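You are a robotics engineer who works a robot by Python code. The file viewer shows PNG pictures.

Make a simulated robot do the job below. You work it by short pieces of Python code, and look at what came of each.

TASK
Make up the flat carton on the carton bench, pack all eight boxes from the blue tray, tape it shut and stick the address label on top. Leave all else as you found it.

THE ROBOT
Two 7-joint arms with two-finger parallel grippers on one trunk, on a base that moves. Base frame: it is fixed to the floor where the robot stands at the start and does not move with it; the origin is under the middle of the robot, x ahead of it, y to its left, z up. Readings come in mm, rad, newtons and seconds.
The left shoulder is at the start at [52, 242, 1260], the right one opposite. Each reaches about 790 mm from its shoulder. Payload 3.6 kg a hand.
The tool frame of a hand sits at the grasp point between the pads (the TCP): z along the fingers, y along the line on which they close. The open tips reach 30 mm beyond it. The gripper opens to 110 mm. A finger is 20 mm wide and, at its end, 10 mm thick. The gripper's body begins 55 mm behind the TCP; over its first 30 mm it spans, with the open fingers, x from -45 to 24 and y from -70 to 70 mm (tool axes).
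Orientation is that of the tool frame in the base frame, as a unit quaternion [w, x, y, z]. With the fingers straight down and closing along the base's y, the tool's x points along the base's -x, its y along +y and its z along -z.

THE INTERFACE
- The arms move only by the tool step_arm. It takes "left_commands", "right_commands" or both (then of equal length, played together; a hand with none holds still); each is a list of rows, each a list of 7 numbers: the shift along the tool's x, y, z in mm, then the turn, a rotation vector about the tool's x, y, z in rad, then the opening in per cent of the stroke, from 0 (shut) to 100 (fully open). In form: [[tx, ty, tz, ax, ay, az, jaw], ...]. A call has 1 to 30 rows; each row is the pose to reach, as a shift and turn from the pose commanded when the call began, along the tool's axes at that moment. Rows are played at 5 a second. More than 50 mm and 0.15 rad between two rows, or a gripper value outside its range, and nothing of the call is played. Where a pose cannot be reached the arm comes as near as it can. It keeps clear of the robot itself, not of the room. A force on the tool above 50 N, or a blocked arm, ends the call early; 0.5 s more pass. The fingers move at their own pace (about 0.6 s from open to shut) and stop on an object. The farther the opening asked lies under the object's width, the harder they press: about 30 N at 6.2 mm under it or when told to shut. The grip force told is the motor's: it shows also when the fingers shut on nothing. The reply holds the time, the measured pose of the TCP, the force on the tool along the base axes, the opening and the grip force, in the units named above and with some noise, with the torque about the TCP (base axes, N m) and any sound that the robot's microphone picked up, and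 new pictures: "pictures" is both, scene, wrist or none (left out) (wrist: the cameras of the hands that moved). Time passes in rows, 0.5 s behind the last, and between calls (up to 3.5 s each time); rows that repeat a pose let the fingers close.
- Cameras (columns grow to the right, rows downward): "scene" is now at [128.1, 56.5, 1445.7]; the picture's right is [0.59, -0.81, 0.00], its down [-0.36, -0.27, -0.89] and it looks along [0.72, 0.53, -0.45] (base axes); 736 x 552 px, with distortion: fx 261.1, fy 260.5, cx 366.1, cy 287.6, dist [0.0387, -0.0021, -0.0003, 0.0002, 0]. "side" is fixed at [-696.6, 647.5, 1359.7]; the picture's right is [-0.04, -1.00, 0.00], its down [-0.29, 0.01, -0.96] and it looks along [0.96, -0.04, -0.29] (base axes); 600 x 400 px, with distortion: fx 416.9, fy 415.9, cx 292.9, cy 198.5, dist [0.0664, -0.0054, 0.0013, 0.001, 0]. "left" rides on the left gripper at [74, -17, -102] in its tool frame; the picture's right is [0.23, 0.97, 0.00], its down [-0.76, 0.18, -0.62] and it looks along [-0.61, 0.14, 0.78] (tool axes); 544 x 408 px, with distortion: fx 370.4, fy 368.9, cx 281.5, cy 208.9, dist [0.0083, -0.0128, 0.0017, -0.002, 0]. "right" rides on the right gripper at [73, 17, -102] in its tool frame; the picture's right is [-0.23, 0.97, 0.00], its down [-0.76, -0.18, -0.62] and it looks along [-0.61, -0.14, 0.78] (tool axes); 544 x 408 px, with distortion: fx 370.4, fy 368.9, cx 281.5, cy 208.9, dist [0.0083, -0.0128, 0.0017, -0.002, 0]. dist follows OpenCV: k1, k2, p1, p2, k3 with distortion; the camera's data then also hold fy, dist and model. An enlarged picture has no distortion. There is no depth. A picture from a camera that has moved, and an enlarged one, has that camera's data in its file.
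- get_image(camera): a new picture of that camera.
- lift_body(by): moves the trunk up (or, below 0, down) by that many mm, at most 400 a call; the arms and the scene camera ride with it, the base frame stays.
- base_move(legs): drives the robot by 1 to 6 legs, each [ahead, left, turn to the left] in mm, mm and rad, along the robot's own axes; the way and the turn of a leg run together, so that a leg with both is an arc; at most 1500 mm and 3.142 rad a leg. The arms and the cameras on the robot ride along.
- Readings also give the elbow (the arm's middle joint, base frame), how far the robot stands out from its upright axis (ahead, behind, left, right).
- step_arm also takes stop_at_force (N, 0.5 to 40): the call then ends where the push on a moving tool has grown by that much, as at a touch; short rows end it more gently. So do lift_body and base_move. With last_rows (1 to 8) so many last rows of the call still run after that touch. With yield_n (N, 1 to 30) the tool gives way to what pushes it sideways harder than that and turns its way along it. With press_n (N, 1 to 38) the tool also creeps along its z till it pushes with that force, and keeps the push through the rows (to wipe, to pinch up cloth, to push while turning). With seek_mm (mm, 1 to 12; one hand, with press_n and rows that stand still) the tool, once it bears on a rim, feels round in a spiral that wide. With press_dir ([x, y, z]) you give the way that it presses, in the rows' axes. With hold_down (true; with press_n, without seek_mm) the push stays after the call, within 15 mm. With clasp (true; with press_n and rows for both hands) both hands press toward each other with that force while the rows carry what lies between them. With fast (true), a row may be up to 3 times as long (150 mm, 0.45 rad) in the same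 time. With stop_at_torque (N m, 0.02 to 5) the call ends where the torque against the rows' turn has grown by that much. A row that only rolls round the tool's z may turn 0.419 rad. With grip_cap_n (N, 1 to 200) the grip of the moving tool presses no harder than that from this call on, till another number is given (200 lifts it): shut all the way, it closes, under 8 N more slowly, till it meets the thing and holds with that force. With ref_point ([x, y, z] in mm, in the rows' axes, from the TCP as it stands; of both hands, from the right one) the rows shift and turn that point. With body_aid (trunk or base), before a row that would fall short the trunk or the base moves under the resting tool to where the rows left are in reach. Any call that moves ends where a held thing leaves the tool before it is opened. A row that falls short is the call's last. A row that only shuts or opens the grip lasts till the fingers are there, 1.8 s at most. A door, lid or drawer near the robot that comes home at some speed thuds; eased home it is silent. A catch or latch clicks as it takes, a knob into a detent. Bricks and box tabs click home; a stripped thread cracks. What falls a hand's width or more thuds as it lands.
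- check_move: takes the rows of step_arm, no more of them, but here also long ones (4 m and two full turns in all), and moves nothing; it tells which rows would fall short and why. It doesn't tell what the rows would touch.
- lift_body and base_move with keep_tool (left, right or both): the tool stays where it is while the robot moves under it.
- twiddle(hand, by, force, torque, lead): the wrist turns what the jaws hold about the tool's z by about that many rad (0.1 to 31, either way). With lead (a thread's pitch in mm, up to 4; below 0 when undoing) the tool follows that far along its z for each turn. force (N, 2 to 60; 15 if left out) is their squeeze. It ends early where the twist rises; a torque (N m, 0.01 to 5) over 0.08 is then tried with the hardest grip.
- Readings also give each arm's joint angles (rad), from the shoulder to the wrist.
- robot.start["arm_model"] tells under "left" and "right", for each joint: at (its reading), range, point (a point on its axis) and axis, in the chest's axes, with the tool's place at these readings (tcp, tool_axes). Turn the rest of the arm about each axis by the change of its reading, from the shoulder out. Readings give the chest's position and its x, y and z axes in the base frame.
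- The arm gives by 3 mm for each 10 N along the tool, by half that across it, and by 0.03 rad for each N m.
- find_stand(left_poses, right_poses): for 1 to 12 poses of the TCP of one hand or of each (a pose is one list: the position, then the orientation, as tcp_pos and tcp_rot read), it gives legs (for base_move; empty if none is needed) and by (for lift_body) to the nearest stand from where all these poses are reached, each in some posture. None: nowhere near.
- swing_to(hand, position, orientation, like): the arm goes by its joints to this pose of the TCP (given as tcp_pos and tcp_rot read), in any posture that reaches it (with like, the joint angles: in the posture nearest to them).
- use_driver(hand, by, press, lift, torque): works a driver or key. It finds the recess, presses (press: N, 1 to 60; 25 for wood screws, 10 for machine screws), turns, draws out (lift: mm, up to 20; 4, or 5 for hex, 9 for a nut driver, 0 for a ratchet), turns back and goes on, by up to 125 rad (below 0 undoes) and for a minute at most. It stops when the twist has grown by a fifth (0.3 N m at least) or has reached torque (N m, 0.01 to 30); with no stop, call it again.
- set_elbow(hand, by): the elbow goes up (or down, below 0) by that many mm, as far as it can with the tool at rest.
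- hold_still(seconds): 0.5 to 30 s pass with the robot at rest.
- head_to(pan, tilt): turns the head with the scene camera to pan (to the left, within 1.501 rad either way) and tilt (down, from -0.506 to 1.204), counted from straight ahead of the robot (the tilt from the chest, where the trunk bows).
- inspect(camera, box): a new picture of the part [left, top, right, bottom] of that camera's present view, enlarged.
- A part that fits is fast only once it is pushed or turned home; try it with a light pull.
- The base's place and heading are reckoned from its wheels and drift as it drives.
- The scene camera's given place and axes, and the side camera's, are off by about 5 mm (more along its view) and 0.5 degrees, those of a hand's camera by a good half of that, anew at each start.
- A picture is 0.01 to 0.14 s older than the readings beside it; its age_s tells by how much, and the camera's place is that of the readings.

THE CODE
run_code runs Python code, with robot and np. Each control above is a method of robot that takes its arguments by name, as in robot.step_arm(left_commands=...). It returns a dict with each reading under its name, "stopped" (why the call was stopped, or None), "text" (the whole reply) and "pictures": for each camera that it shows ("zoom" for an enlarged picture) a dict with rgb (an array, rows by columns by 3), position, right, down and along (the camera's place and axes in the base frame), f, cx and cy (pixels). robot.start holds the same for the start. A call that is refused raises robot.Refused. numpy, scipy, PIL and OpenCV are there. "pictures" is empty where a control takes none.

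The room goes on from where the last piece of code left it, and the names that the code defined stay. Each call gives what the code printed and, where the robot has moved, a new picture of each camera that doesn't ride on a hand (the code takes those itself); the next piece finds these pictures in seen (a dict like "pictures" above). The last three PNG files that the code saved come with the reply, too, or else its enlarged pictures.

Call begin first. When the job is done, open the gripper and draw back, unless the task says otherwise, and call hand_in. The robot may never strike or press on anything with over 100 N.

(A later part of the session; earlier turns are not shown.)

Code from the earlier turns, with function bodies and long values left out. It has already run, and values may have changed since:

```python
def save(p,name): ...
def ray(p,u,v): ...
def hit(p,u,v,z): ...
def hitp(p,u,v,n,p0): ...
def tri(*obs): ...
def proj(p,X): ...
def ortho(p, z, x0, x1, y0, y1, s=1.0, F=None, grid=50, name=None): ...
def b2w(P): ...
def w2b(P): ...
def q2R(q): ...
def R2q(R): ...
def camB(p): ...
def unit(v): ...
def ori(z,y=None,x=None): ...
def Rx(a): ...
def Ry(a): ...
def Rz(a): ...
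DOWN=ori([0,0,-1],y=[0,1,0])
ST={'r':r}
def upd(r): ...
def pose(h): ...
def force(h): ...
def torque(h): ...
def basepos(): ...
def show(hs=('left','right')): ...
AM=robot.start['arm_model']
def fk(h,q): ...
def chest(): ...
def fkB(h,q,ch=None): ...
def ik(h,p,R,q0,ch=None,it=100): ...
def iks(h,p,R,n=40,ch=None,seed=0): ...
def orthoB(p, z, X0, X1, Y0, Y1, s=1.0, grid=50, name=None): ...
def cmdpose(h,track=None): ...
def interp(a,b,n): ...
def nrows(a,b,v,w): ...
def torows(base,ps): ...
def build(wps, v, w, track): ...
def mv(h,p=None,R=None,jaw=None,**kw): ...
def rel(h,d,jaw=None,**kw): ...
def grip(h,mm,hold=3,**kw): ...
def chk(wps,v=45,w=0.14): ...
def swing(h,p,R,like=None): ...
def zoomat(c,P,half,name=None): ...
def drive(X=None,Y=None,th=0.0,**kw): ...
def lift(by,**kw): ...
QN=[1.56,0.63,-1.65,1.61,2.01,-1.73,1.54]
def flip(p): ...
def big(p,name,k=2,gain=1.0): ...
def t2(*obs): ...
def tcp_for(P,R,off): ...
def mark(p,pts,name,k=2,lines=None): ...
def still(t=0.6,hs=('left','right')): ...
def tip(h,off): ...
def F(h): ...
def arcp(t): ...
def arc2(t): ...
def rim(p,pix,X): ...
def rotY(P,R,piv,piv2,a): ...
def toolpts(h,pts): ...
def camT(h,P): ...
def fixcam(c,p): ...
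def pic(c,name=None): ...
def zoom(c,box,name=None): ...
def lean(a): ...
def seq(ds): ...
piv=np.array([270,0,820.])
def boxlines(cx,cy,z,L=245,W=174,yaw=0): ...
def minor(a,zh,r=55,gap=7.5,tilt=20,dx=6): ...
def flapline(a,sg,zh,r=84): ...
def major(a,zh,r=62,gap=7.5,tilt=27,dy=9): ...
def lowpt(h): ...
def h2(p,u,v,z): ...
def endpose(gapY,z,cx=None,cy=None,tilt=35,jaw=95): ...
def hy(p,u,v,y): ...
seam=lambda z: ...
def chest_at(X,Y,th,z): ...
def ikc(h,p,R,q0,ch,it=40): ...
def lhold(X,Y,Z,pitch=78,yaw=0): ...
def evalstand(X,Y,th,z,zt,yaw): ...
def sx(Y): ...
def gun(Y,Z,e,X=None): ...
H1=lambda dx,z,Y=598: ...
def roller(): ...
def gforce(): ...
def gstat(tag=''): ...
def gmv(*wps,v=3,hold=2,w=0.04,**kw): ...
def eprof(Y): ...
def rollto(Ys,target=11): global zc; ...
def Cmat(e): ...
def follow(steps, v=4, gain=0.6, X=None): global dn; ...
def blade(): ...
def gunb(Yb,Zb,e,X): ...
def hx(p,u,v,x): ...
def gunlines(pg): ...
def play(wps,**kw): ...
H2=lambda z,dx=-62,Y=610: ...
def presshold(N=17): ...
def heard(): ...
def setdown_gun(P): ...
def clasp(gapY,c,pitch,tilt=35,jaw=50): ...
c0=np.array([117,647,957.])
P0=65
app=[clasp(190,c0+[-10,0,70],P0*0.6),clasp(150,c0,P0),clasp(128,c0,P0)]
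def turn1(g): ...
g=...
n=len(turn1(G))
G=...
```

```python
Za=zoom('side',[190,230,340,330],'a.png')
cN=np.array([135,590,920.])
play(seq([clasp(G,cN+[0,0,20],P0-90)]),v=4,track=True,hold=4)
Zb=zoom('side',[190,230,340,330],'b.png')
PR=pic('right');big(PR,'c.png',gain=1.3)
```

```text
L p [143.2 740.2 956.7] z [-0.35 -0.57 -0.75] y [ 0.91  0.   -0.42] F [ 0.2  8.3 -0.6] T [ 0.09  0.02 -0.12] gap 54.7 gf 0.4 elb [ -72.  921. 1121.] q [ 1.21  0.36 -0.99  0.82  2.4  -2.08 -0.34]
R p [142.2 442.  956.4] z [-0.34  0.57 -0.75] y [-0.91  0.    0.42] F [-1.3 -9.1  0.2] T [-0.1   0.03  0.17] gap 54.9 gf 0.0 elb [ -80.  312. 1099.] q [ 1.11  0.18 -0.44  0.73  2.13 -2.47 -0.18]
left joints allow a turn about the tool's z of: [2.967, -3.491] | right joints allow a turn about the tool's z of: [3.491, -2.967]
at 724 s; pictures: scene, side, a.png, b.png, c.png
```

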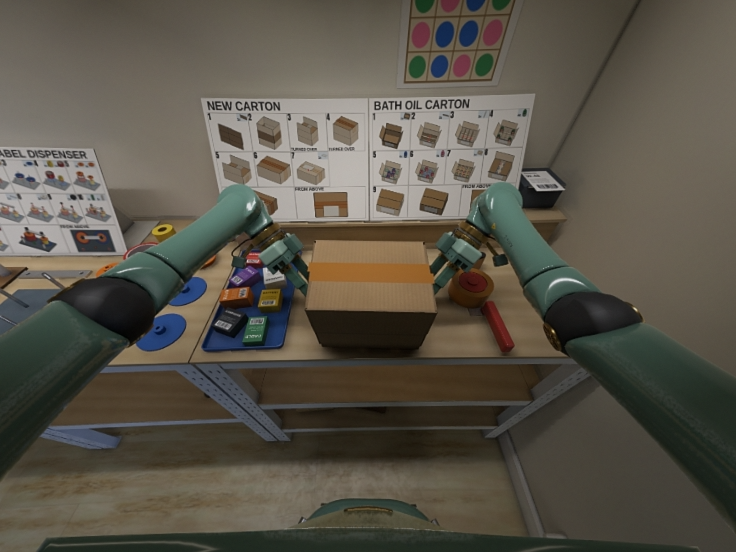

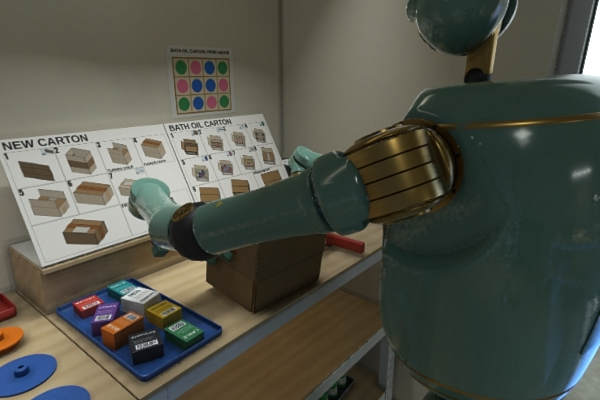

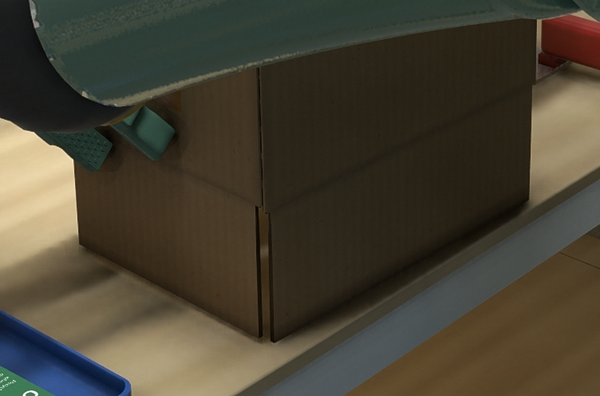

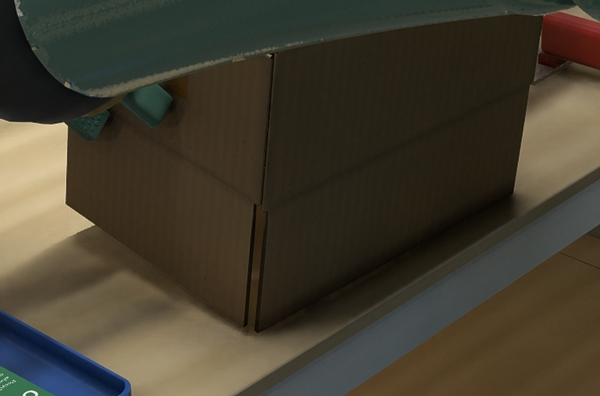

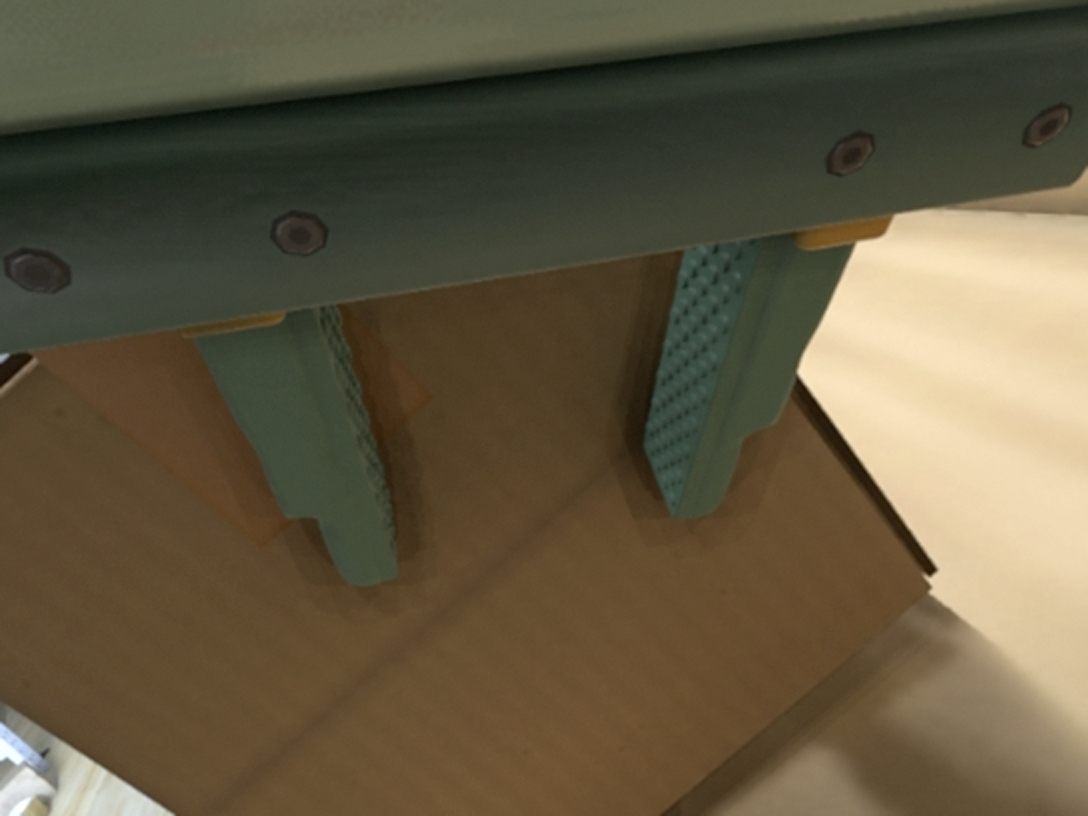

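```python
Za=zoom('side',[190,230,340,330],'a.png')
still(4)
Zb=zoom('side',[190,230,340,330],'b.png')
play(seq([clasp(G,cN,P0-90)]),v=3,track=True,hold=4)
Zb=zoom('side',[190,230,340,330],'c.png')
```

```text
L p [143.2 740.2 956.7] z [-0.35 -0.57 -0.75] y [ 0.91  0.   -0.42] F [-0.1  9.1 -1.5] T [ 0.13 -0.02 -0.14] gap 54.7 gf 0.1 elb [ -72.  921. 1121.] q [ 1.21  0.36 -0.99  0.82  2.4  -2.08 -0.34]
R p [142.2 442.  956.4] z [-0.34  0.57 -0.75] y [-0.91  0.    0.42] F [ 0.5 -8.7  0.3] T [-0.12  0.05  0.15] gap 54.9 gf 0.1 elb [ -80.  312. 1099.] q [ 1.11  0.18 -0.44  0.73  2.13 -2.47 -0.18]
L p [142.7 739.4 937.9] z [-0.35 -0.57 -0.75] y [ 0.91  0.   -0.42] F [0.6 8.8 0.6] T [ 0.12  0.04 -0.14] gap 54.7 gf 0.2 elb [ -71.  918. 1113.] q [ 1.19  0.34 -0.98  0.77  2.36 -2.05 -0.4 ]
R p [143.1 442.8 935.7] z [-0.34  0.57 -0.75] y [-0.91  0.    0.42] F [ 0.2 -8.2 -0.1] T [-0.1  -0.01  0.16] gap 54.9 gf 0.0 elb [ -80.  316. 1094.] q [ 1.1   0.16 -0.42  0.66  2.04 -2.41 -0.29]
left joints allow a turn about the tool's z of: [2.793, -3.665] | right joints allow a turn about the tool's z of: [3.491, -2.793]
at 730 s; pictures: scene, side, a.png, b.png, c.png
```

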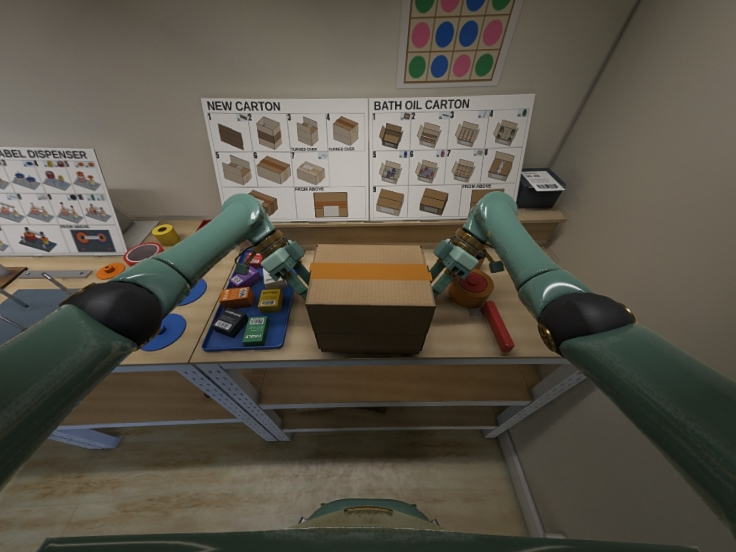

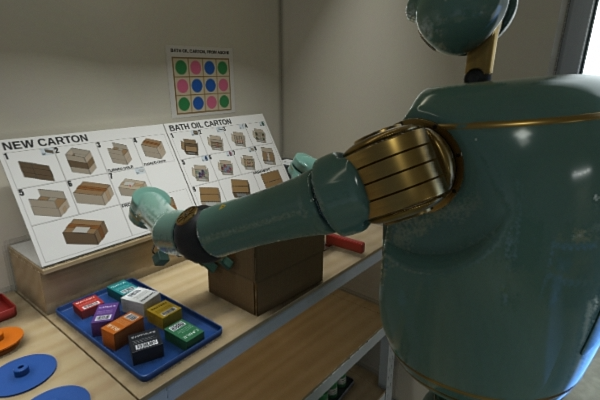

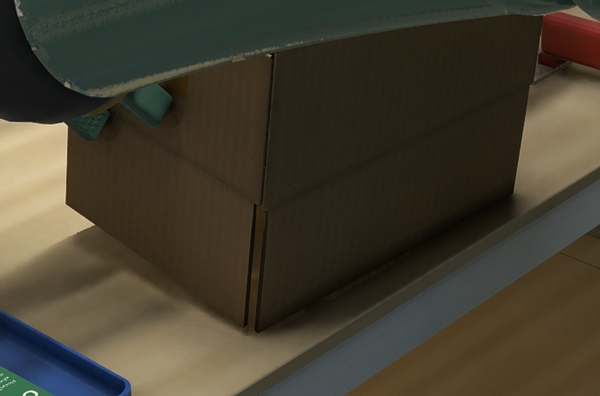

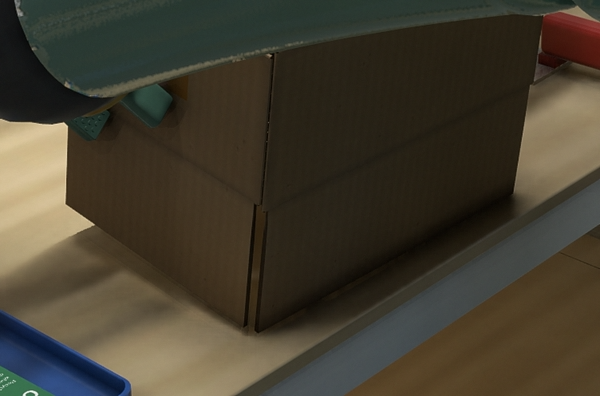

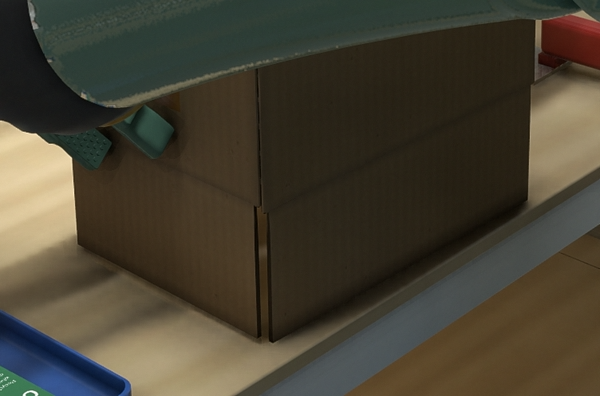

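```python
import inspect as _i
show()
print(clasp(120,[135,590,920],-25))
```

```text
L p [142.7 739.4 937.9] z [-0.35 -0.57 -0.75] y [ 0.91  0.   -0.42] F [0.6 8.8 0.6] T [ 0.12  0.04 -0.14] gap 54.7 gf 0.2 elb [ -71.  918. 1113.] q [ 1.19  0.34 -0.98  0.77  2.36 -2.05 -0.4 ]
R p [143.1 442.8 935.7] z [-0.34  0.57 -0.75] y [-0.91  0.    0.42] F [ 0.2 -8.2 -0.1] T [-0.1  -0.01  0.16] gap 54.9 gf 0.0 elb [ -80.  316. 1094.] q [ 1.1   0.16 -0.42  0.66  2.04 -2.41 -0.29]
left joints allow a turn about the tool's z of: [2.793, -3.665] | right joints allow a turn about the tool's z of: [3.491, -2.793]
{'left': (array([142.96, 735.4 , 937.07]), array([[-0.24,  0.91, -0.35],
       [ 0.82,  0.  , -0.57],
       [-0.52, -0.42, -0.74]]), 50), 'right': (array([142.96, 444.6 , 937.07]), array([[-0.24, -0.91, -0.35],
       [-0.82,  0.  ,  0.57],
       [-0.52,  0.42, -0.74]]), 50)}
at 730 s; pictures: none, as the robot has not moved
```

```python
play(seq([clasp(128,[135,591,920],-25)]),v=3,track=True,quiet=True)
play(seq([clasp(160,[135,591,925],-25),clasp(175,[100,591,1040],10)]),v=20)
p=pic('scene');mark(p,None,'a.png',lines=boxlines(116,591,1008,245.5,176)+boxlines(116,591,820,245.5,176))
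def piv(gapY,c,P,tilt=25):
    out={}
    for h,sg in(('left',1),('right',-1)):
        R_=Ry(-P)@Rx(-sg*tilt)@DOWN
        out[h]=(tcp_for(np.array(c,float)+[0,sg*gapY,0],R_,[0,-sg*10,30]),R_,0)
    return out
def pathpiv(g,P0,cy=591):
    L=[]
    for a in range(0,91,10):
        r_=np.radians(a);h=152*np.sin(r_)+121*np.cos(r_) if a<52 else 194
        L.append(piv(g,[52+98*a/90,cy,820+h+(0 if a==0 else 10)],P0-a))
    L.append(piv(g,[117,cy,972],P0-90))
    return L
for bx in(-405,-450,-500):
  for cz in (1180,1247,1320):
    for P0 in (60,75):
        ch=chest_at(bx,591,0,cz);res=[]
        for h in('left','right'):
            q=np.array(QN[h] if isinstance(QN,dict) else QN,float);m=9;em=0;ey=[]
            for d in pathpiv(122,P0):
                q,e,pts,mg=ikc(h,d[h][0],d[h][1],q,ch);m=min(m,mg);em=max(em,e);ey.append(pts[3][1])
            res.append((round(m,2),round(em,3),int(min(ey)),int(max(ey))))
        print(bx,cz,P0,res)
```

```text
L p [  97.6  789.6 1056.4] z [ 0.14 -0.57 -0.81] y [ 0.99 -0.    0.17] F [ 0.2 -0.9  0.3] T [-0.06  0.    0.03] gap 54.7 gf 0.1 elb [-154. 1055. 1122.] q [ 1.01  0.83 -0.74  1.78  2.05 -1.7  -0.35]
R p [  97.5  389.2 1058.9] z [ 0.14  0.57 -0.81] y [-0.99  0.   -0.17] F [-1.  -0.1  0. ] T [-0.   -0.04 -0.01] gap 54.9 gf 0.0 elb [-156.  224. 1040.] q [ 0.79  0.45 -0.2   1.74  2.1  -2.38 -0.12]
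left joints allow a turn about the tool's z of: [3.142, -3.491] | right joints allow a turn about the tool's z of: [3.491, -3.142]
Traceback (most recent call last):
  File "code99", line 4, in <module>
    p=pic('scene');mark(p,None,'a.png',lines=boxlines(116,591,1008,245.5,176)+boxlines(116,591,820,245.5,176))
                   ~~~~^^^^^^^^^^^^^^^^^^^^^^^^^^^^^^^^^^^^^^^^^^^^^^^^^^^^^^^^^^^^^^^^^^^^^^^^^^^^^^^^^^^^^^^
  File "code16", line 17, in mark
    cv2.polylines(im,[np.clip(np.round(proj(p,P)*k+(k-1)/2),-5000,5000).astype(np.int32)],False,(0,255,0),1)
                                       ~~~~^^^^^
  File "code4", line 25, in proj
    X=np.atleast_2d(np.array(X,float))-np.array(p['position'])
      ~~~~~~~~~~~~~~~~~~~~~~~~~~~~~~~~^~~~~~~~~~~~~~~~~~~~~~~~
ValueError: operands could not be broadcast together with shapes (1,16) (3,)
at 734 s; pictures: scene, side
```

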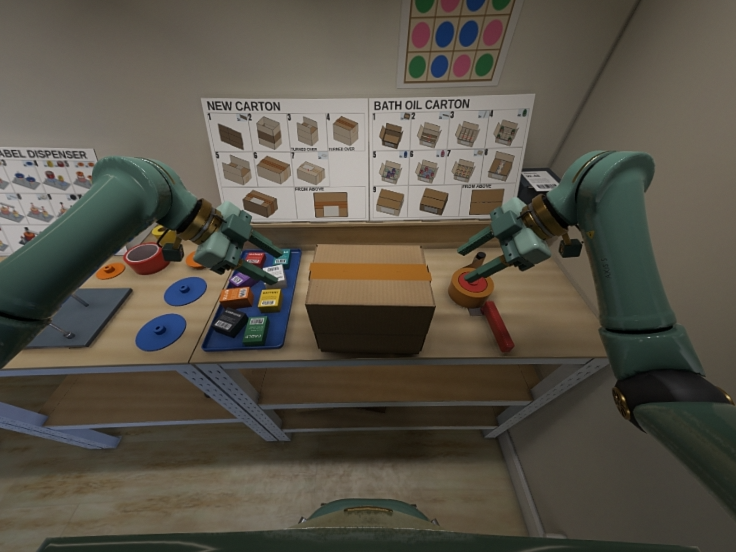

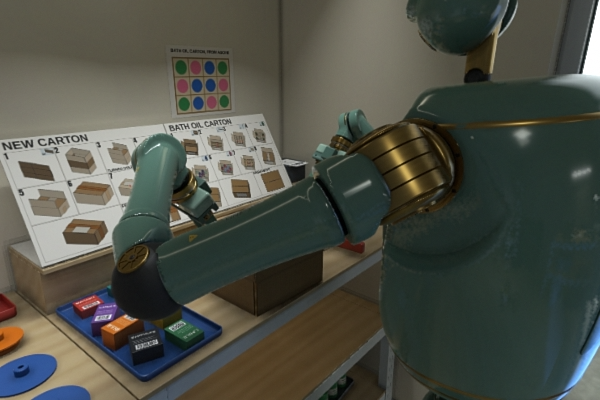

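```python
p=zoomat('scene',[116,591,930],110);mark(p,None,'a.png',k=1,lines=[boxlines(116,591,1008,245.5,176),boxlines(116,591,820,245.5,176)])
def piv(gapY,c,P,tilt=25):
    out={}
    for h,sg in(('left',1),('right',-1)):
        R_=Ry(-P)@Rx(-sg*tilt)@DOWN
        out[h]=(tcp_for(np.array(c,float)+[0,sg*gapY,0],R_,[0,-sg*10,30]),R_,0)
    return out
def pathpiv(g,P0,cy=591):
    L=[]
    for a in range(0,91,10):
        r_=np.radians(a);h=152*np.sin(r_)+121*np.cos(r_) if a<52 else 194
        L.append(piv(g,[52+98*a/90,cy,820+h+(0 if a==0 else 10)],P0-a))
    L.append(piv(g,[117,cy,972],P0-90))
    return L
print(QN, AM['left']['range'])
for bx in(-405,-450,-500):
  for cz in (1180,1247,1320):
    for P0 in (60,75):
        ch=chest_at(bx,591,0,cz);res=[]
        for h in('left','right'):
            q=np.array(QN[h] if isinstance(QN,dict) else QN,float);m=9;em=0;ey=[]
            for d in pathpiv(122,P0):
                q,e,pts,mg=ikc(h,d[h][0],d[h][1],q,ch);m=min(m,mg);em=max(em,e);ey.append(pts[3][1])
            res.append((round(m,2),round(em,3),int(min(ey)),int(max(ey))))
        print(bx,cz,P0,res)
```

```text
[1.56, 0.63, -1.65, 1.61, 2.01, -1.73, 1.54] [[-1.15192, 2.96706], [-0.40143, 2.56563], [-2.56563, 2.56563], [0.03491, 2.51327], [-2.86234, 2.86234], [-2.86234, 2.86234], [-3.00197, 3.00197]]
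-405 1180 60 [(0.0, np.float64(0.095), 904, 1089), (0.0, np.float64(0.095), 92, 277)]
-405 1180 75 [(0.02, np.float64(0.0), 958, 1086), (0.02, np.float64(0.0), 95, 223)]
-405 1247 60 [(0.22, np.float64(0.0), 842, 1074), (0.22, np.float64(0.0), 107, 339)]
-405 1247 75 [(0.21, np.float64(0.0), 933, 1069), (0.21, np.float64(0.0), 112, 248)]
-405 1320 60 [(0.0, np.float64(0.18), 823, 1057), (0.0, np.float64(0.18), 124, 358)]
-405 1320 75 [(0.41, np.float64(0.0), 899, 1052), (0.41, np.float64(0.0), 129, 281)]
-450 1180 60 [(0.0, np.float64(1.197), 873, 1079), (0.0, np.float64(1.221), 102, 304)]
-450 1180 75 [(0.17, np.float64(0.0), 902, 1075), (0.17, np.float64(0.0), 106, 279)]
-450 1247 60 [(0.13, np.float64(0.321), 826, 1062), (0.13, np.float64(0.321), 119, 355)]
-450 1247 75 [(0.37, np.float64(0.0), 852, 1058), (0.37, np.float64(0.0), 122, 329)]
-450 1320 60 [(0.0, np.float64(0.441), 834, 1044), (0.0, np.float64(0.441), 137, 347)]
-450 1320 75 [(0.0, np.float64(0.496), 809, 1041), (0.0, np.float64(0.487), 140, 372)]
-500 1180 60 [(0.0, np.float64(0.542), 830, 1065), (0.0, np.float64(0.542), 116, 350)]
-500 1180 75 [(0.0, np.float64(5.127), 830, 1142), (0.0, np.float64(4.988), 37, 350)]
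-500 1247 60 [(0.25, np.float64(0.626), 817, 1045), (0.25, np.float64(0.626), 136, 364)]
-500 1247 75 [(0.22, np.float64(0.27), 828, 1044), (0.22, np.float64(0.27), 137, 352)]
-500 1320 60 [(0.0, np.float64(0.708), 838, 1026), (0.0, np.float64(0.708), 155, 342)]
-500 1320 75 [(0.0, np.float64(0.374), 835, 1026), (0.0, np.float64(0.374), 155, 346)]
at 734 s; pictures: a.png
```

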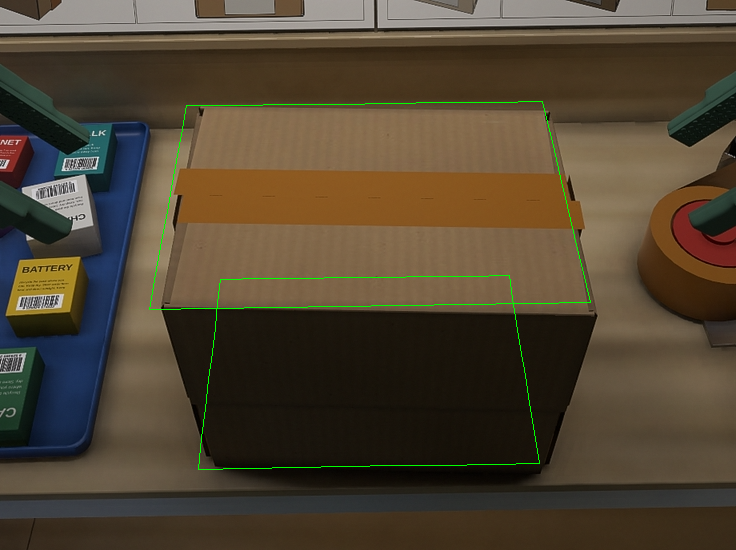

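```python
play({h:[(None,None,0)] for h in('left','right')},hold=3,quiet=True)
play(seq([piv(175,[90,591,1040],25)]),v=25,w=0.1)
drive(-425,591)
play(seq([piv(160,[52,591,1000],60),piv(145,[52,591,945],75)]),v=20,w=0.08)
pl=pic('left');pr=pic('right')
L_=[boxlines(115,591,1008,245.5,176),boxlines(115,591,904,245.5,176),boxlines(115,591,820,245.5,176)]
mark(pl,None,'a.png',lines=L_);mark(pr,None,'b.png',lines=L_)
```

```text
L p [  82.2  789.6 1062.1] z [ 0.38 -0.43 -0.82] y [ 0.18  0.9  -0.39] F [ 0.8 -0.2  0.5] T [ 0.01 -0.01 -0.03] gap 0.0 gf 22.5 elb [-173. 1079. 1144.] q [ 1.05  0.96 -0.88  2.06  1.69 -1.5   1.31]
R p [  80.   395.9 1060.7] z [ 0.38  0.43 -0.82] y [-0.18  0.9   0.39] F [-0.1 -0.2  0.5] T [ 0.03 -0.02 -0.01] gap 0.0 gf 23.2 elb [-185.  193. 1037.] q [ 0.7   0.57 -0.3   2.03  1.75 -2.1   1.32]
left joints allow a turn about the tool's z of: [4.363, -1.571] | right joints allow a turn about the tool's z of: [1.745, -4.538]
base [-429.98  591.28   -0.02] None
L p [ 30.8 757.8 950.2] z [ 0.88 -0.42 -0.23] y [ 0.4   0.91 -0.11] F [-0.8  0.   0.5] T [-0.01  0.02  0.02] gap 0.0 gf 23.4 elb [-338. 1046. 1015.] q [ 0.11  0.8  -0.65  2.15 -0.23 -0.56  1.29]
R p [ 29.9 423.4 951.4] z [ 0.87  0.42 -0.24] y [-0.41  0.91  0.11] F [ 0.1 -0.1 -0.2] T [-0.01  0.01  0.02] gap 0.0 gf 22.9 elb [-414.  272.  940.] q [-0.11  0.27 -0.17  2.13  0.73 -0.64 -0.05]
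left joints allow a turn about the tool's z of: [5.76, -3.316] | right joints allow a turn about the tool's z of: [1.047, -5.76]
at 743 s; pictures: scene, side, a.png, b.png
```

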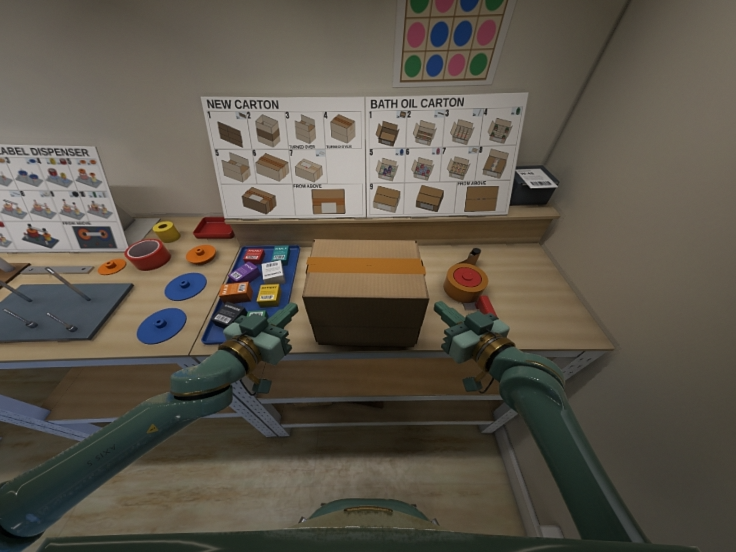

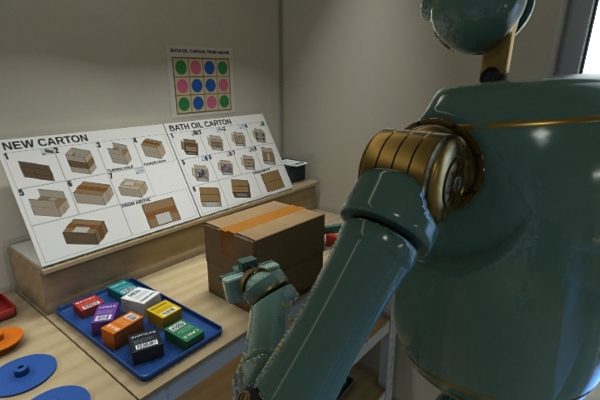

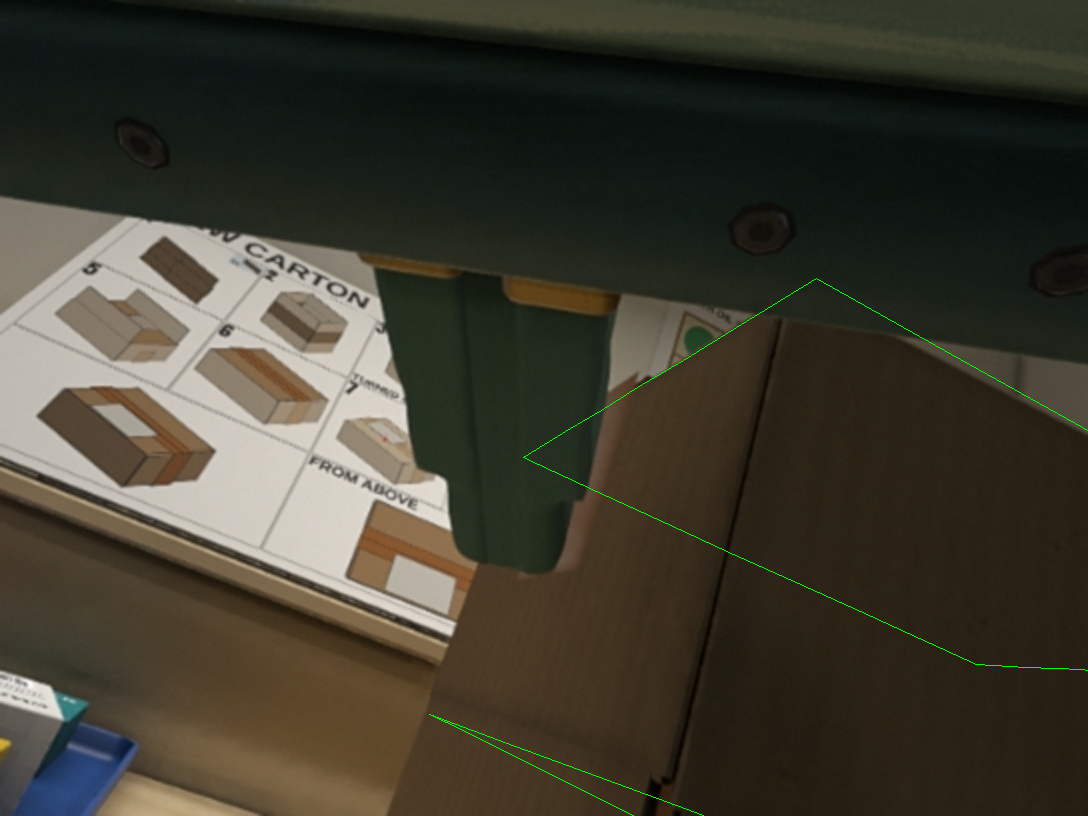

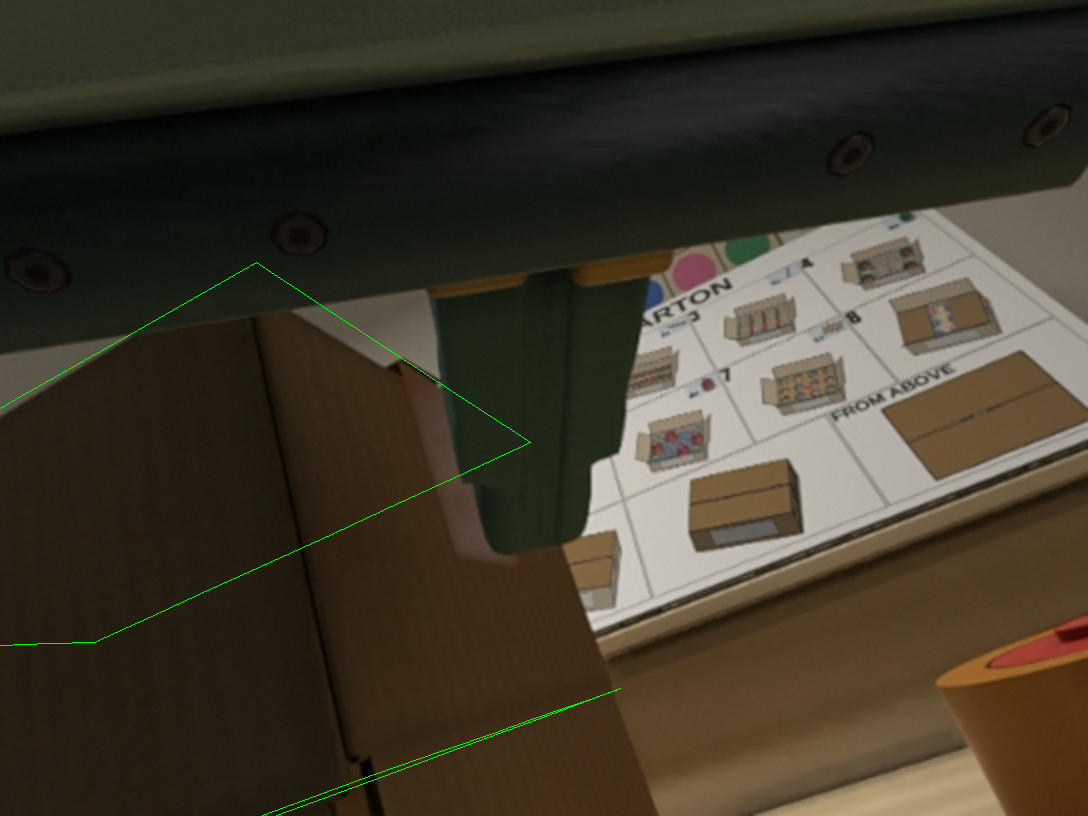

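```python
print(hy(pl,665,783,714),hy(pl,780,330,714),hy(pl,432,690,714))
print(hy(pr,355,762,468),hy(pr,256,330,468),hy(pr,612,690,468))
print(h2(pl,665,783,904),h2(pr,355,762,904))
print(pl['position'],pr['position'])
```

```text
[ 37.81 714.   910.49] [ 35.08 714.   998.88] [210.11 714.   911.87]
[ 22.1  468.   906.53] [ 21.19 468.   987.79] [189.28 468.   904.31]
[ 2976.29 -1044.75   904.  ] [-52.38 419.95 904.  ]
[-80.8  784.99 910.75] [-88.35 396.75 902.78]
at 743 s; pictures: none, as the robot has not moved
```

```python
def piv2(g,c,P,dx=0):
    d=piv(g,c,P)
    return {h:(d[h][0]+[sg*dx,0,0],d[h][1],0) for h,sg in(('left',1),('right',-1))}
play(seq([piv2(128,[54,591,945],75,5)]),v=6,quiet=True)
G=128
for i in range(14):
    G-=1
    play(seq([piv2(G,[54,591,945],75,5)]),v=2,track=True,hold=2,quiet=True)
    print(G,F('left').round(1),F('right').round(1),tip('left',[0,-10,30]).round(1),tip('right',[0,10,30]).round(1))
    if min(F('left')[1],-F('right')[1])>7: break
```

```text
127 [0.  0.7 0.4] [-0.4 -0.1  0. ] [ 57.3 718.5 944.5] [ 48.1 463.7 943.3]
126 [-0.2 -0.3 -1. ] [ 0.1 -0.1 -0.4] [ 58.9 716.1 945.5] [ 49.2 464.5 944.4]
125 [-0.2  0.5  0.4] [ 0.3  0.6 -0.6] [ 58.7 715.9 945. ] [ 48.7 466.5 945.2]
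124 [-0.1  0.9  0.3] [ 0.3 -0.3 -0.1] [ 58.6 716.  945. ] [ 47.7 465.5 945. ]
123 [-0.9 -0.5  0.1] [ 0.1 -0.4  0.6] [ 59.3 713.5 944.9] [ 47.7 465.5 945. ]
122 [ 0.1  0.8 -0.2] [ 0.7 -1.9  0.9] [ 58.8 712.8 943.9] [ 49.1 468.  945.4]
121 [-0.5  3.9  0.7] [-0.1 -4.   0.1] [ 59.1 713.2 943.8] [ 48.4 468.4 945. ]
120 [-0.2  6.6  0.6] [-0.4 -6.1  1.4] [ 59.6 712.9 943.8] [ 48.6 468.6 944.6]
119 [1.  7.3 1. ] [-0.5 -9.   0.1] [ 59.1 712.7 945.2] [ 47.9 469.  945.3]
at 750 s; pictures: scene, side
```

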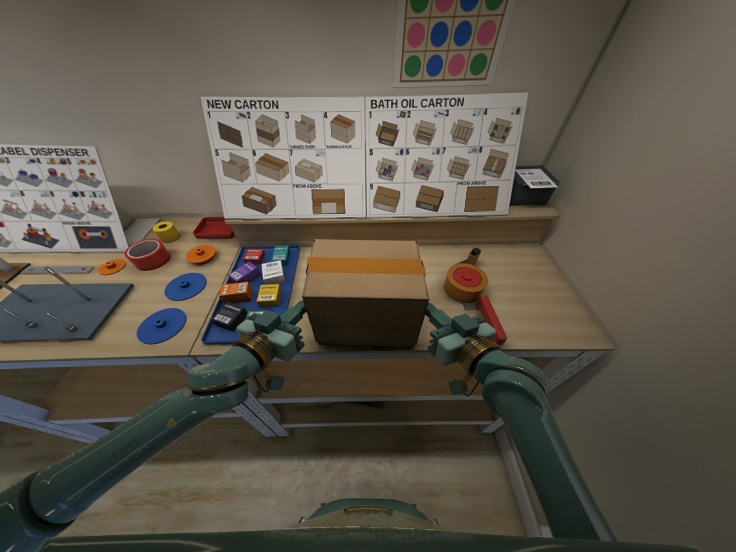

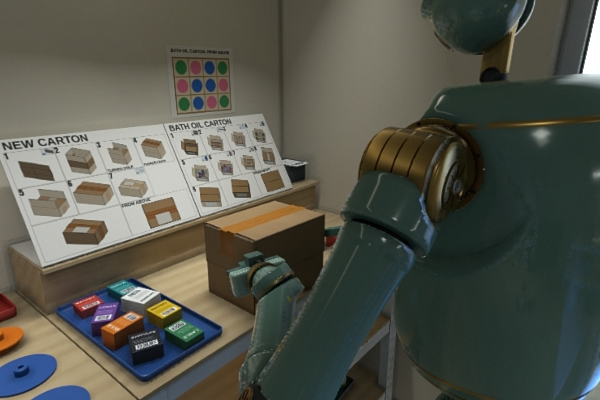

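```python
G=118.5
def arc(a,g=None):
    r_=np.radians(a);h=151*np.sin(r_)+125*np.cos(r_) if a<50.4 else 196
    return piv2(G if g is None else g,[54+96*a/90,591,820+h+min(a,8)],75-a,5*max(0,1-a/60))
play(seq([arc(0),arc(5),arc(10),arc(15),arc(20)]),v=6,w=0.04,track=True,hold=2)
p=zoomat('side',[116,591,930],110,'a.png')
```

```text
L p [  59.8  733.9 1009.3] z [ 0.74 -0.41 -0.53] y [ 0.34  0.91 -0.23] F [ 0.3  8.3 -1. ] T [0.11 0.06 0.14] gap 0.0 gf 23.4 elb [-238. 1050. 1055.] q [ 0.6   0.84 -0.81  2.24  0.68 -1.13  1.27]
R p [  53.1  448.1 1009.9] z [ 0.75  0.41 -0.52] y [-0.34  0.91  0.24] F [-0.3 -7.6  0.3] T [-0.14  0.01 -0.17] gap 0.0 gf 22.5 elb [-318.  328.  938.] q [ 0.2   0.08 -0.13  2.24  0.87 -1.59  0.52]
left joints allow a turn about the tool's z of: [5.585, -2.618] | right joints allow a turn about the tool's z of: [0.524, -5.585]
at 754 s; pictures: scene, side, a.png
```

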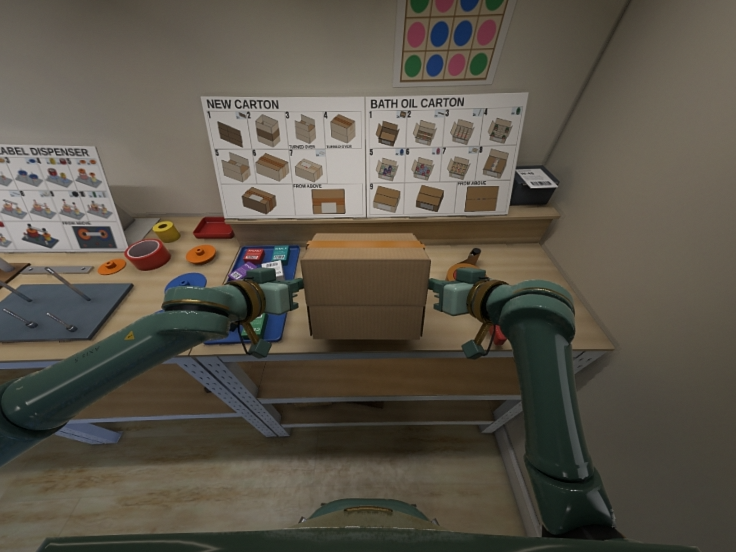

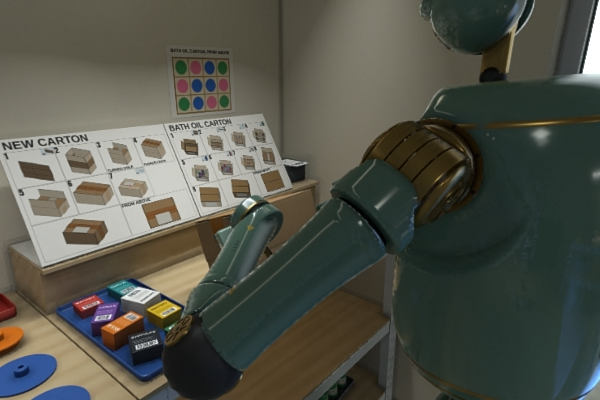

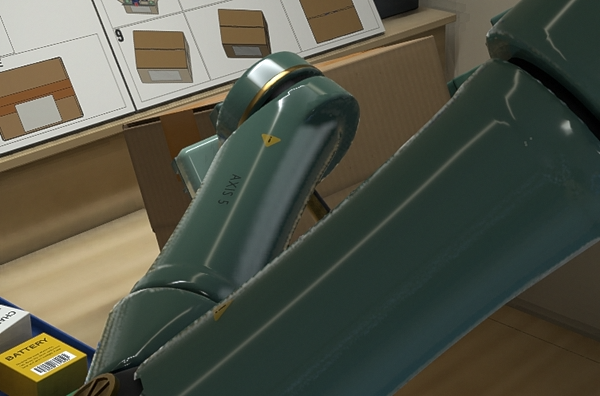

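```python
chk(seq([arc(a) for a in range(25,91,5)]+[piv(G,[117,591,975],-15)]))
play(seq([arc(a) for a in range(25,56,5)]),v=8,w=0.05,track=True,hold=2)
```

```text
every row is in reach
L p [ 105.5  734.7 1045.9] z [ 0.31 -0.41 -0.86] y [ 0.14  0.91 -0.38] F [ 1.   9.7 -0.8] T [0.21 0.01 0.09] gap 0.0 gf 22.5 elb [-143. 1016. 1122.] q [ 1.11  0.71 -0.91  1.82  1.7  -1.64  1.34]
R p [ 104.   447.8 1044.8] z [ 0.31  0.42 -0.85] y [-0.14  0.91  0.39] F [-0.4 -8.8  0. ] T [-0.27  0.05 -0.09] gap 0.0 gf 22.7 elb [-164.  309. 1013.] q [ 0.76  0.14 -0.2   1.8   1.63 -2.47  1.4 ]
left joints allow a turn about the tool's z of: [4.363, -1.571] | right joints allow a turn about the tool's z of: [1.571, -4.363]
at 758 s; pictures: scene, side
```

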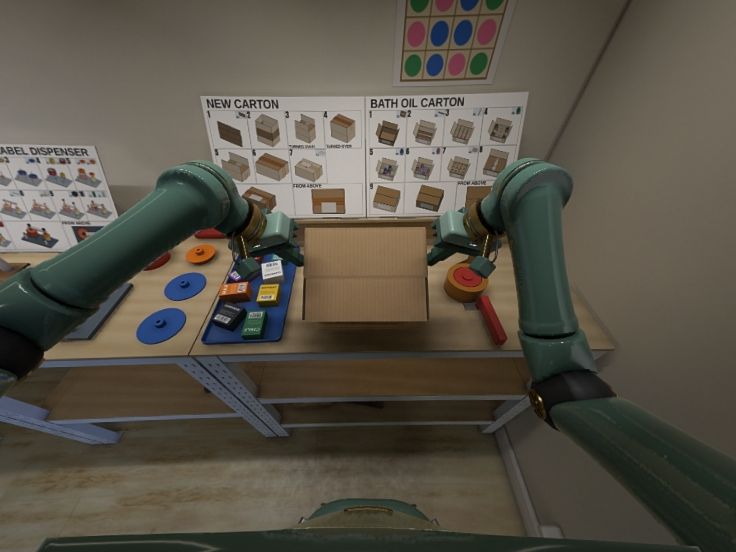

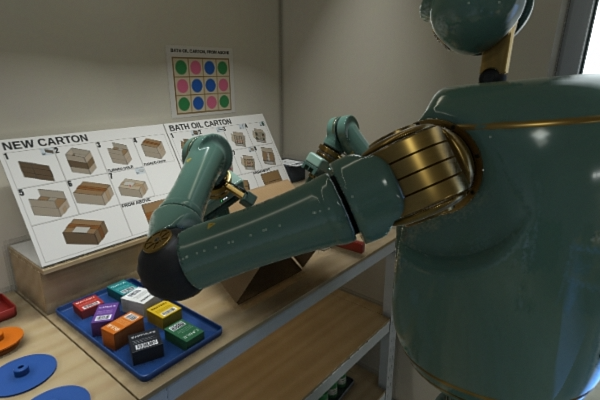

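```python
play(seq([piv(G,[113+(a-55)*0.3,591,1024-max(0,a-70)*0.8],75-a) for a in range(60,91,5)]),v=8,w=0.05,track=True,hold=2)
def body(cx,cy,cz,a):
    # carton wire about contact point; a = rotation
    Q=Ry(a);out=[]
    for zz in(-125,-41,63):
        out.append([np.array([cx,cy,cz])+Q@np.array([x,y,zz]) for x,y in((-25,-123),(151,-123),(151,123),(-25,123),(-25,-123))])
    return out
p=zoomat('side',[116,591,930],110);mark(p,None,'a.png',k=1,lines=body(123.5,591,1008,90))
p=zoomat('scene',[116,591,930],110);mark(p,None,'b.png',k=1,lines=body(123.5,591,1008,90))
```

```text
L p [ 129.9  734.9 1028.9] z [-0.23 -0.41 -0.88] y [-0.11  0.91 -0.4 ] F [-0.7  9.4  0.3] T [ 0.21 -0.02 -0.05] gap 0.0 gf 22.6 elb [ -87.  945. 1166.] q [ 1.36  0.46 -1.1   1.11  2.36 -2.06  1.39]
R p [ 129.   448.5 1029.3] z [-0.23  0.42 -0.88] y [0.12 0.91 0.4 ] F [-0.1 -9.1 -0.1] T [-0.22 -0.06  0.04] gap 0.0 gf 23.5 elb [ -94.  284. 1121.] q [ 1.19  0.26 -0.63  1.04  2.23 -2.5   1.62]
left joints allow a turn about the tool's z of: [4.887, -2.094] | right joints allow a turn about the tool's z of: [2.094, -4.712]
at 761 s; pictures: scene, side, a.png, b.png
```

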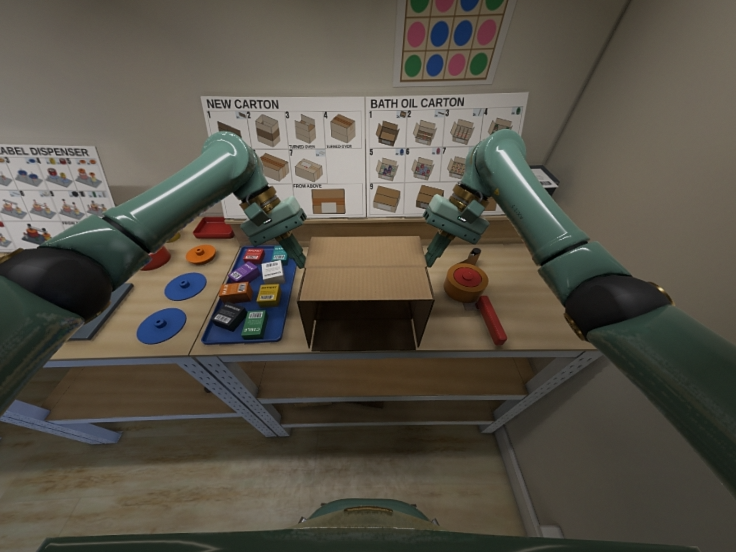

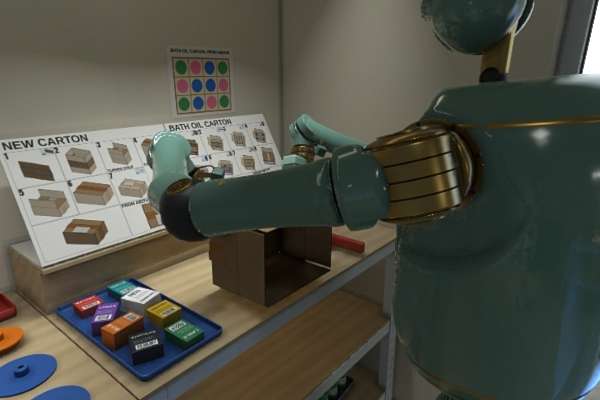

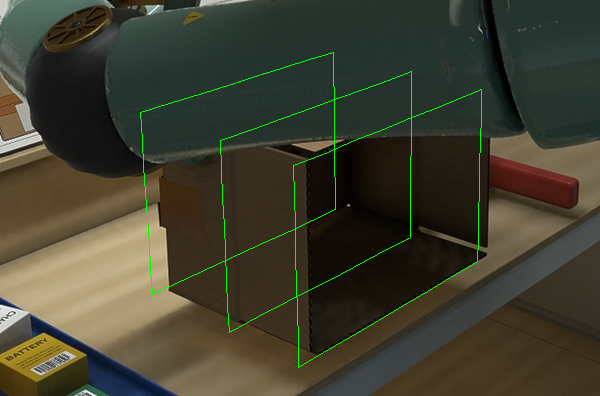

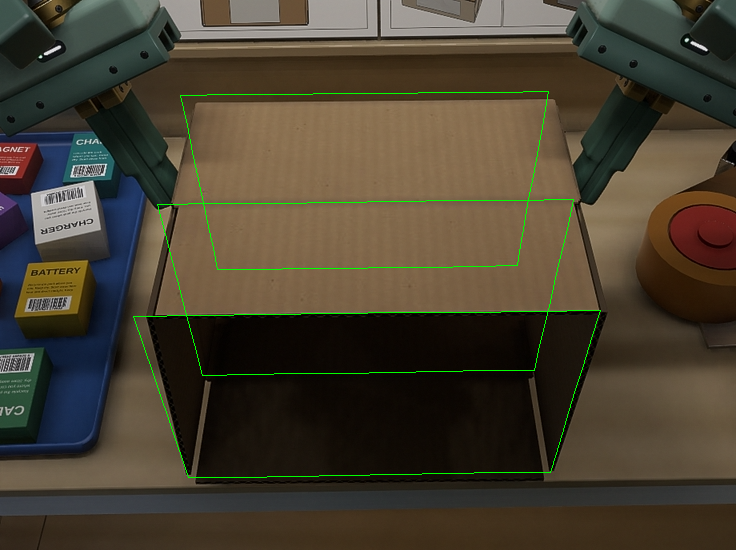

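```python
play(seq([piv(G,[121,591,979],-15)]),v=8,track=True,hold=3)
z=979
for i in range(14):
    z-=1.5
    play(seq([piv(G,[121,591,z],-15)]),v=2,track=True,hold=2,quiet=True)
    fz=F('left')[2]+F('right')[2];print(z,round(fz,1),F('left').round(1),F('right').round(1))
    if fz>2.5: break
```

```text
L p [127.  734.6 999.9] z [-0.23 -0.41 -0.88] y [-0.11  0.91 -0.39] F [-0.1 10.1 -0.7] T [ 0.25  0.01 -0.06] gap 0.0 gf 22.7 elb [ -89.  942. 1150.] q [ 1.31  0.45 -1.1   1.1   2.31 -2.02  1.34]
R p [ 128.2  447.9 1000.3] z [-0.23  0.42 -0.88] y [0.12 0.91 0.4 ] F [-0.3 -8.7 -0.8] T [-0.21 -0.03  0.07] gap 0.0 gf 22.9 elb [ -98.  287. 1106.] q [ 1.13  0.24 -0.6   1.03  2.13 -2.44  1.53]
left joints allow a turn about the tool's z of: [4.712, -2.094] | right joints allow a turn about the tool's z of: [1.745, -4.712]
977.5 -0.4 [-0.4  8.2  0.1] [ 0.4 -8.2 -0.5]
976.0 -1.5 [ 0.7  8.7 -1.1] [-0.1 -8.9 -0.4]
974.5 -0.4 [ 1.   9.2 -0.2] [ 0.5 -9.1 -0.2]
973.0 2.5 [1.3 8.9 0.9] [-0.4 -7.7  1.6]
971.5 7.6 [-0.3  9.4  2.9] [-2.  -9.3  4.7]
at 766 s; pictures: scene, side
```

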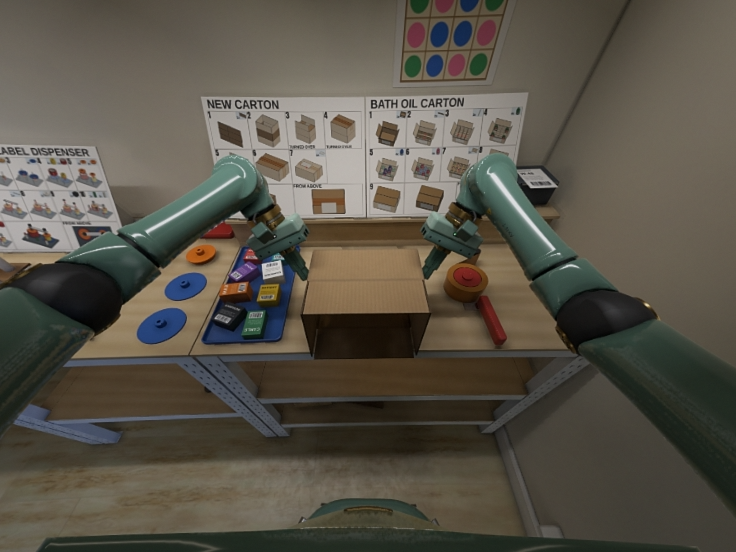

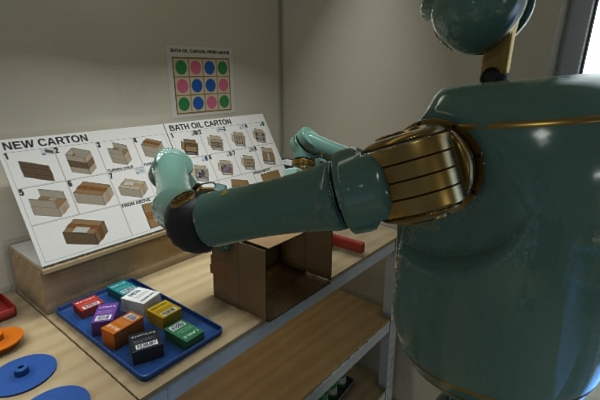

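```python
play(seq([piv(G,[121,591,974],-15),piv(127,[121,591,974],-15)]),v=2,track=True,hold=1,quiet=True)
play(seq([piv(160,[121,591,985],-15),piv(165,[90,591,1030],15)]),v=20,w=0.08,quiet=True)
drive(-510,591)
print(chest()[0])
R72=Ry(-72)@DOWN
play({'left':[([-45,740,990],Ry(-45)@Rx(-10)@DOWN,0),([-55,714,915],R72,40)],'right':[([-45,442,990],Ry(-45)@Rx(10)@DOWN,0),([-55,469,915],R72,40)]},v=20,w=0.08)
pl=pic('left');pr=pic('right');big(pl,'a.png',gain=1.5);big(pr,'b.png',gain=1.5)
```

```text
base [-504.95  590.56    0.01] None
[-469.19  593.   1244.  ]
L p [-54.6 714.1 915.3] z [ 0.95  0.   -0.3 ] y [-0.  1. -0.] F [-0.5  1.2  0.4] T [-0.01  0.01 -0.01] gap 43.9 gf 0.1 elb [-327.  984.  998.] q [ 0.55  0.6  -1.31  2.04 -0.21 -1.57  1.96]
R p [-55.3 468.4 913.8] z [ 0.95  0.   -0.31] y [-0.    1.    0.01] F [-0.1 -0.8 -0.1] T [0.02 0.03 0.  ] gap 44.1 gf 0.1 elb [-435.  259.  944.] q [ 0.07  0.36 -0.74  2.05 -0.46 -1.13  1.38]
left joints allow a turn about the tool's z of: [6.283, -2.269] | right joints allow a turn about the tool's z of: [1.396, -6.283]
at 775 s; pictures: scene, side, a.png, b.png
```

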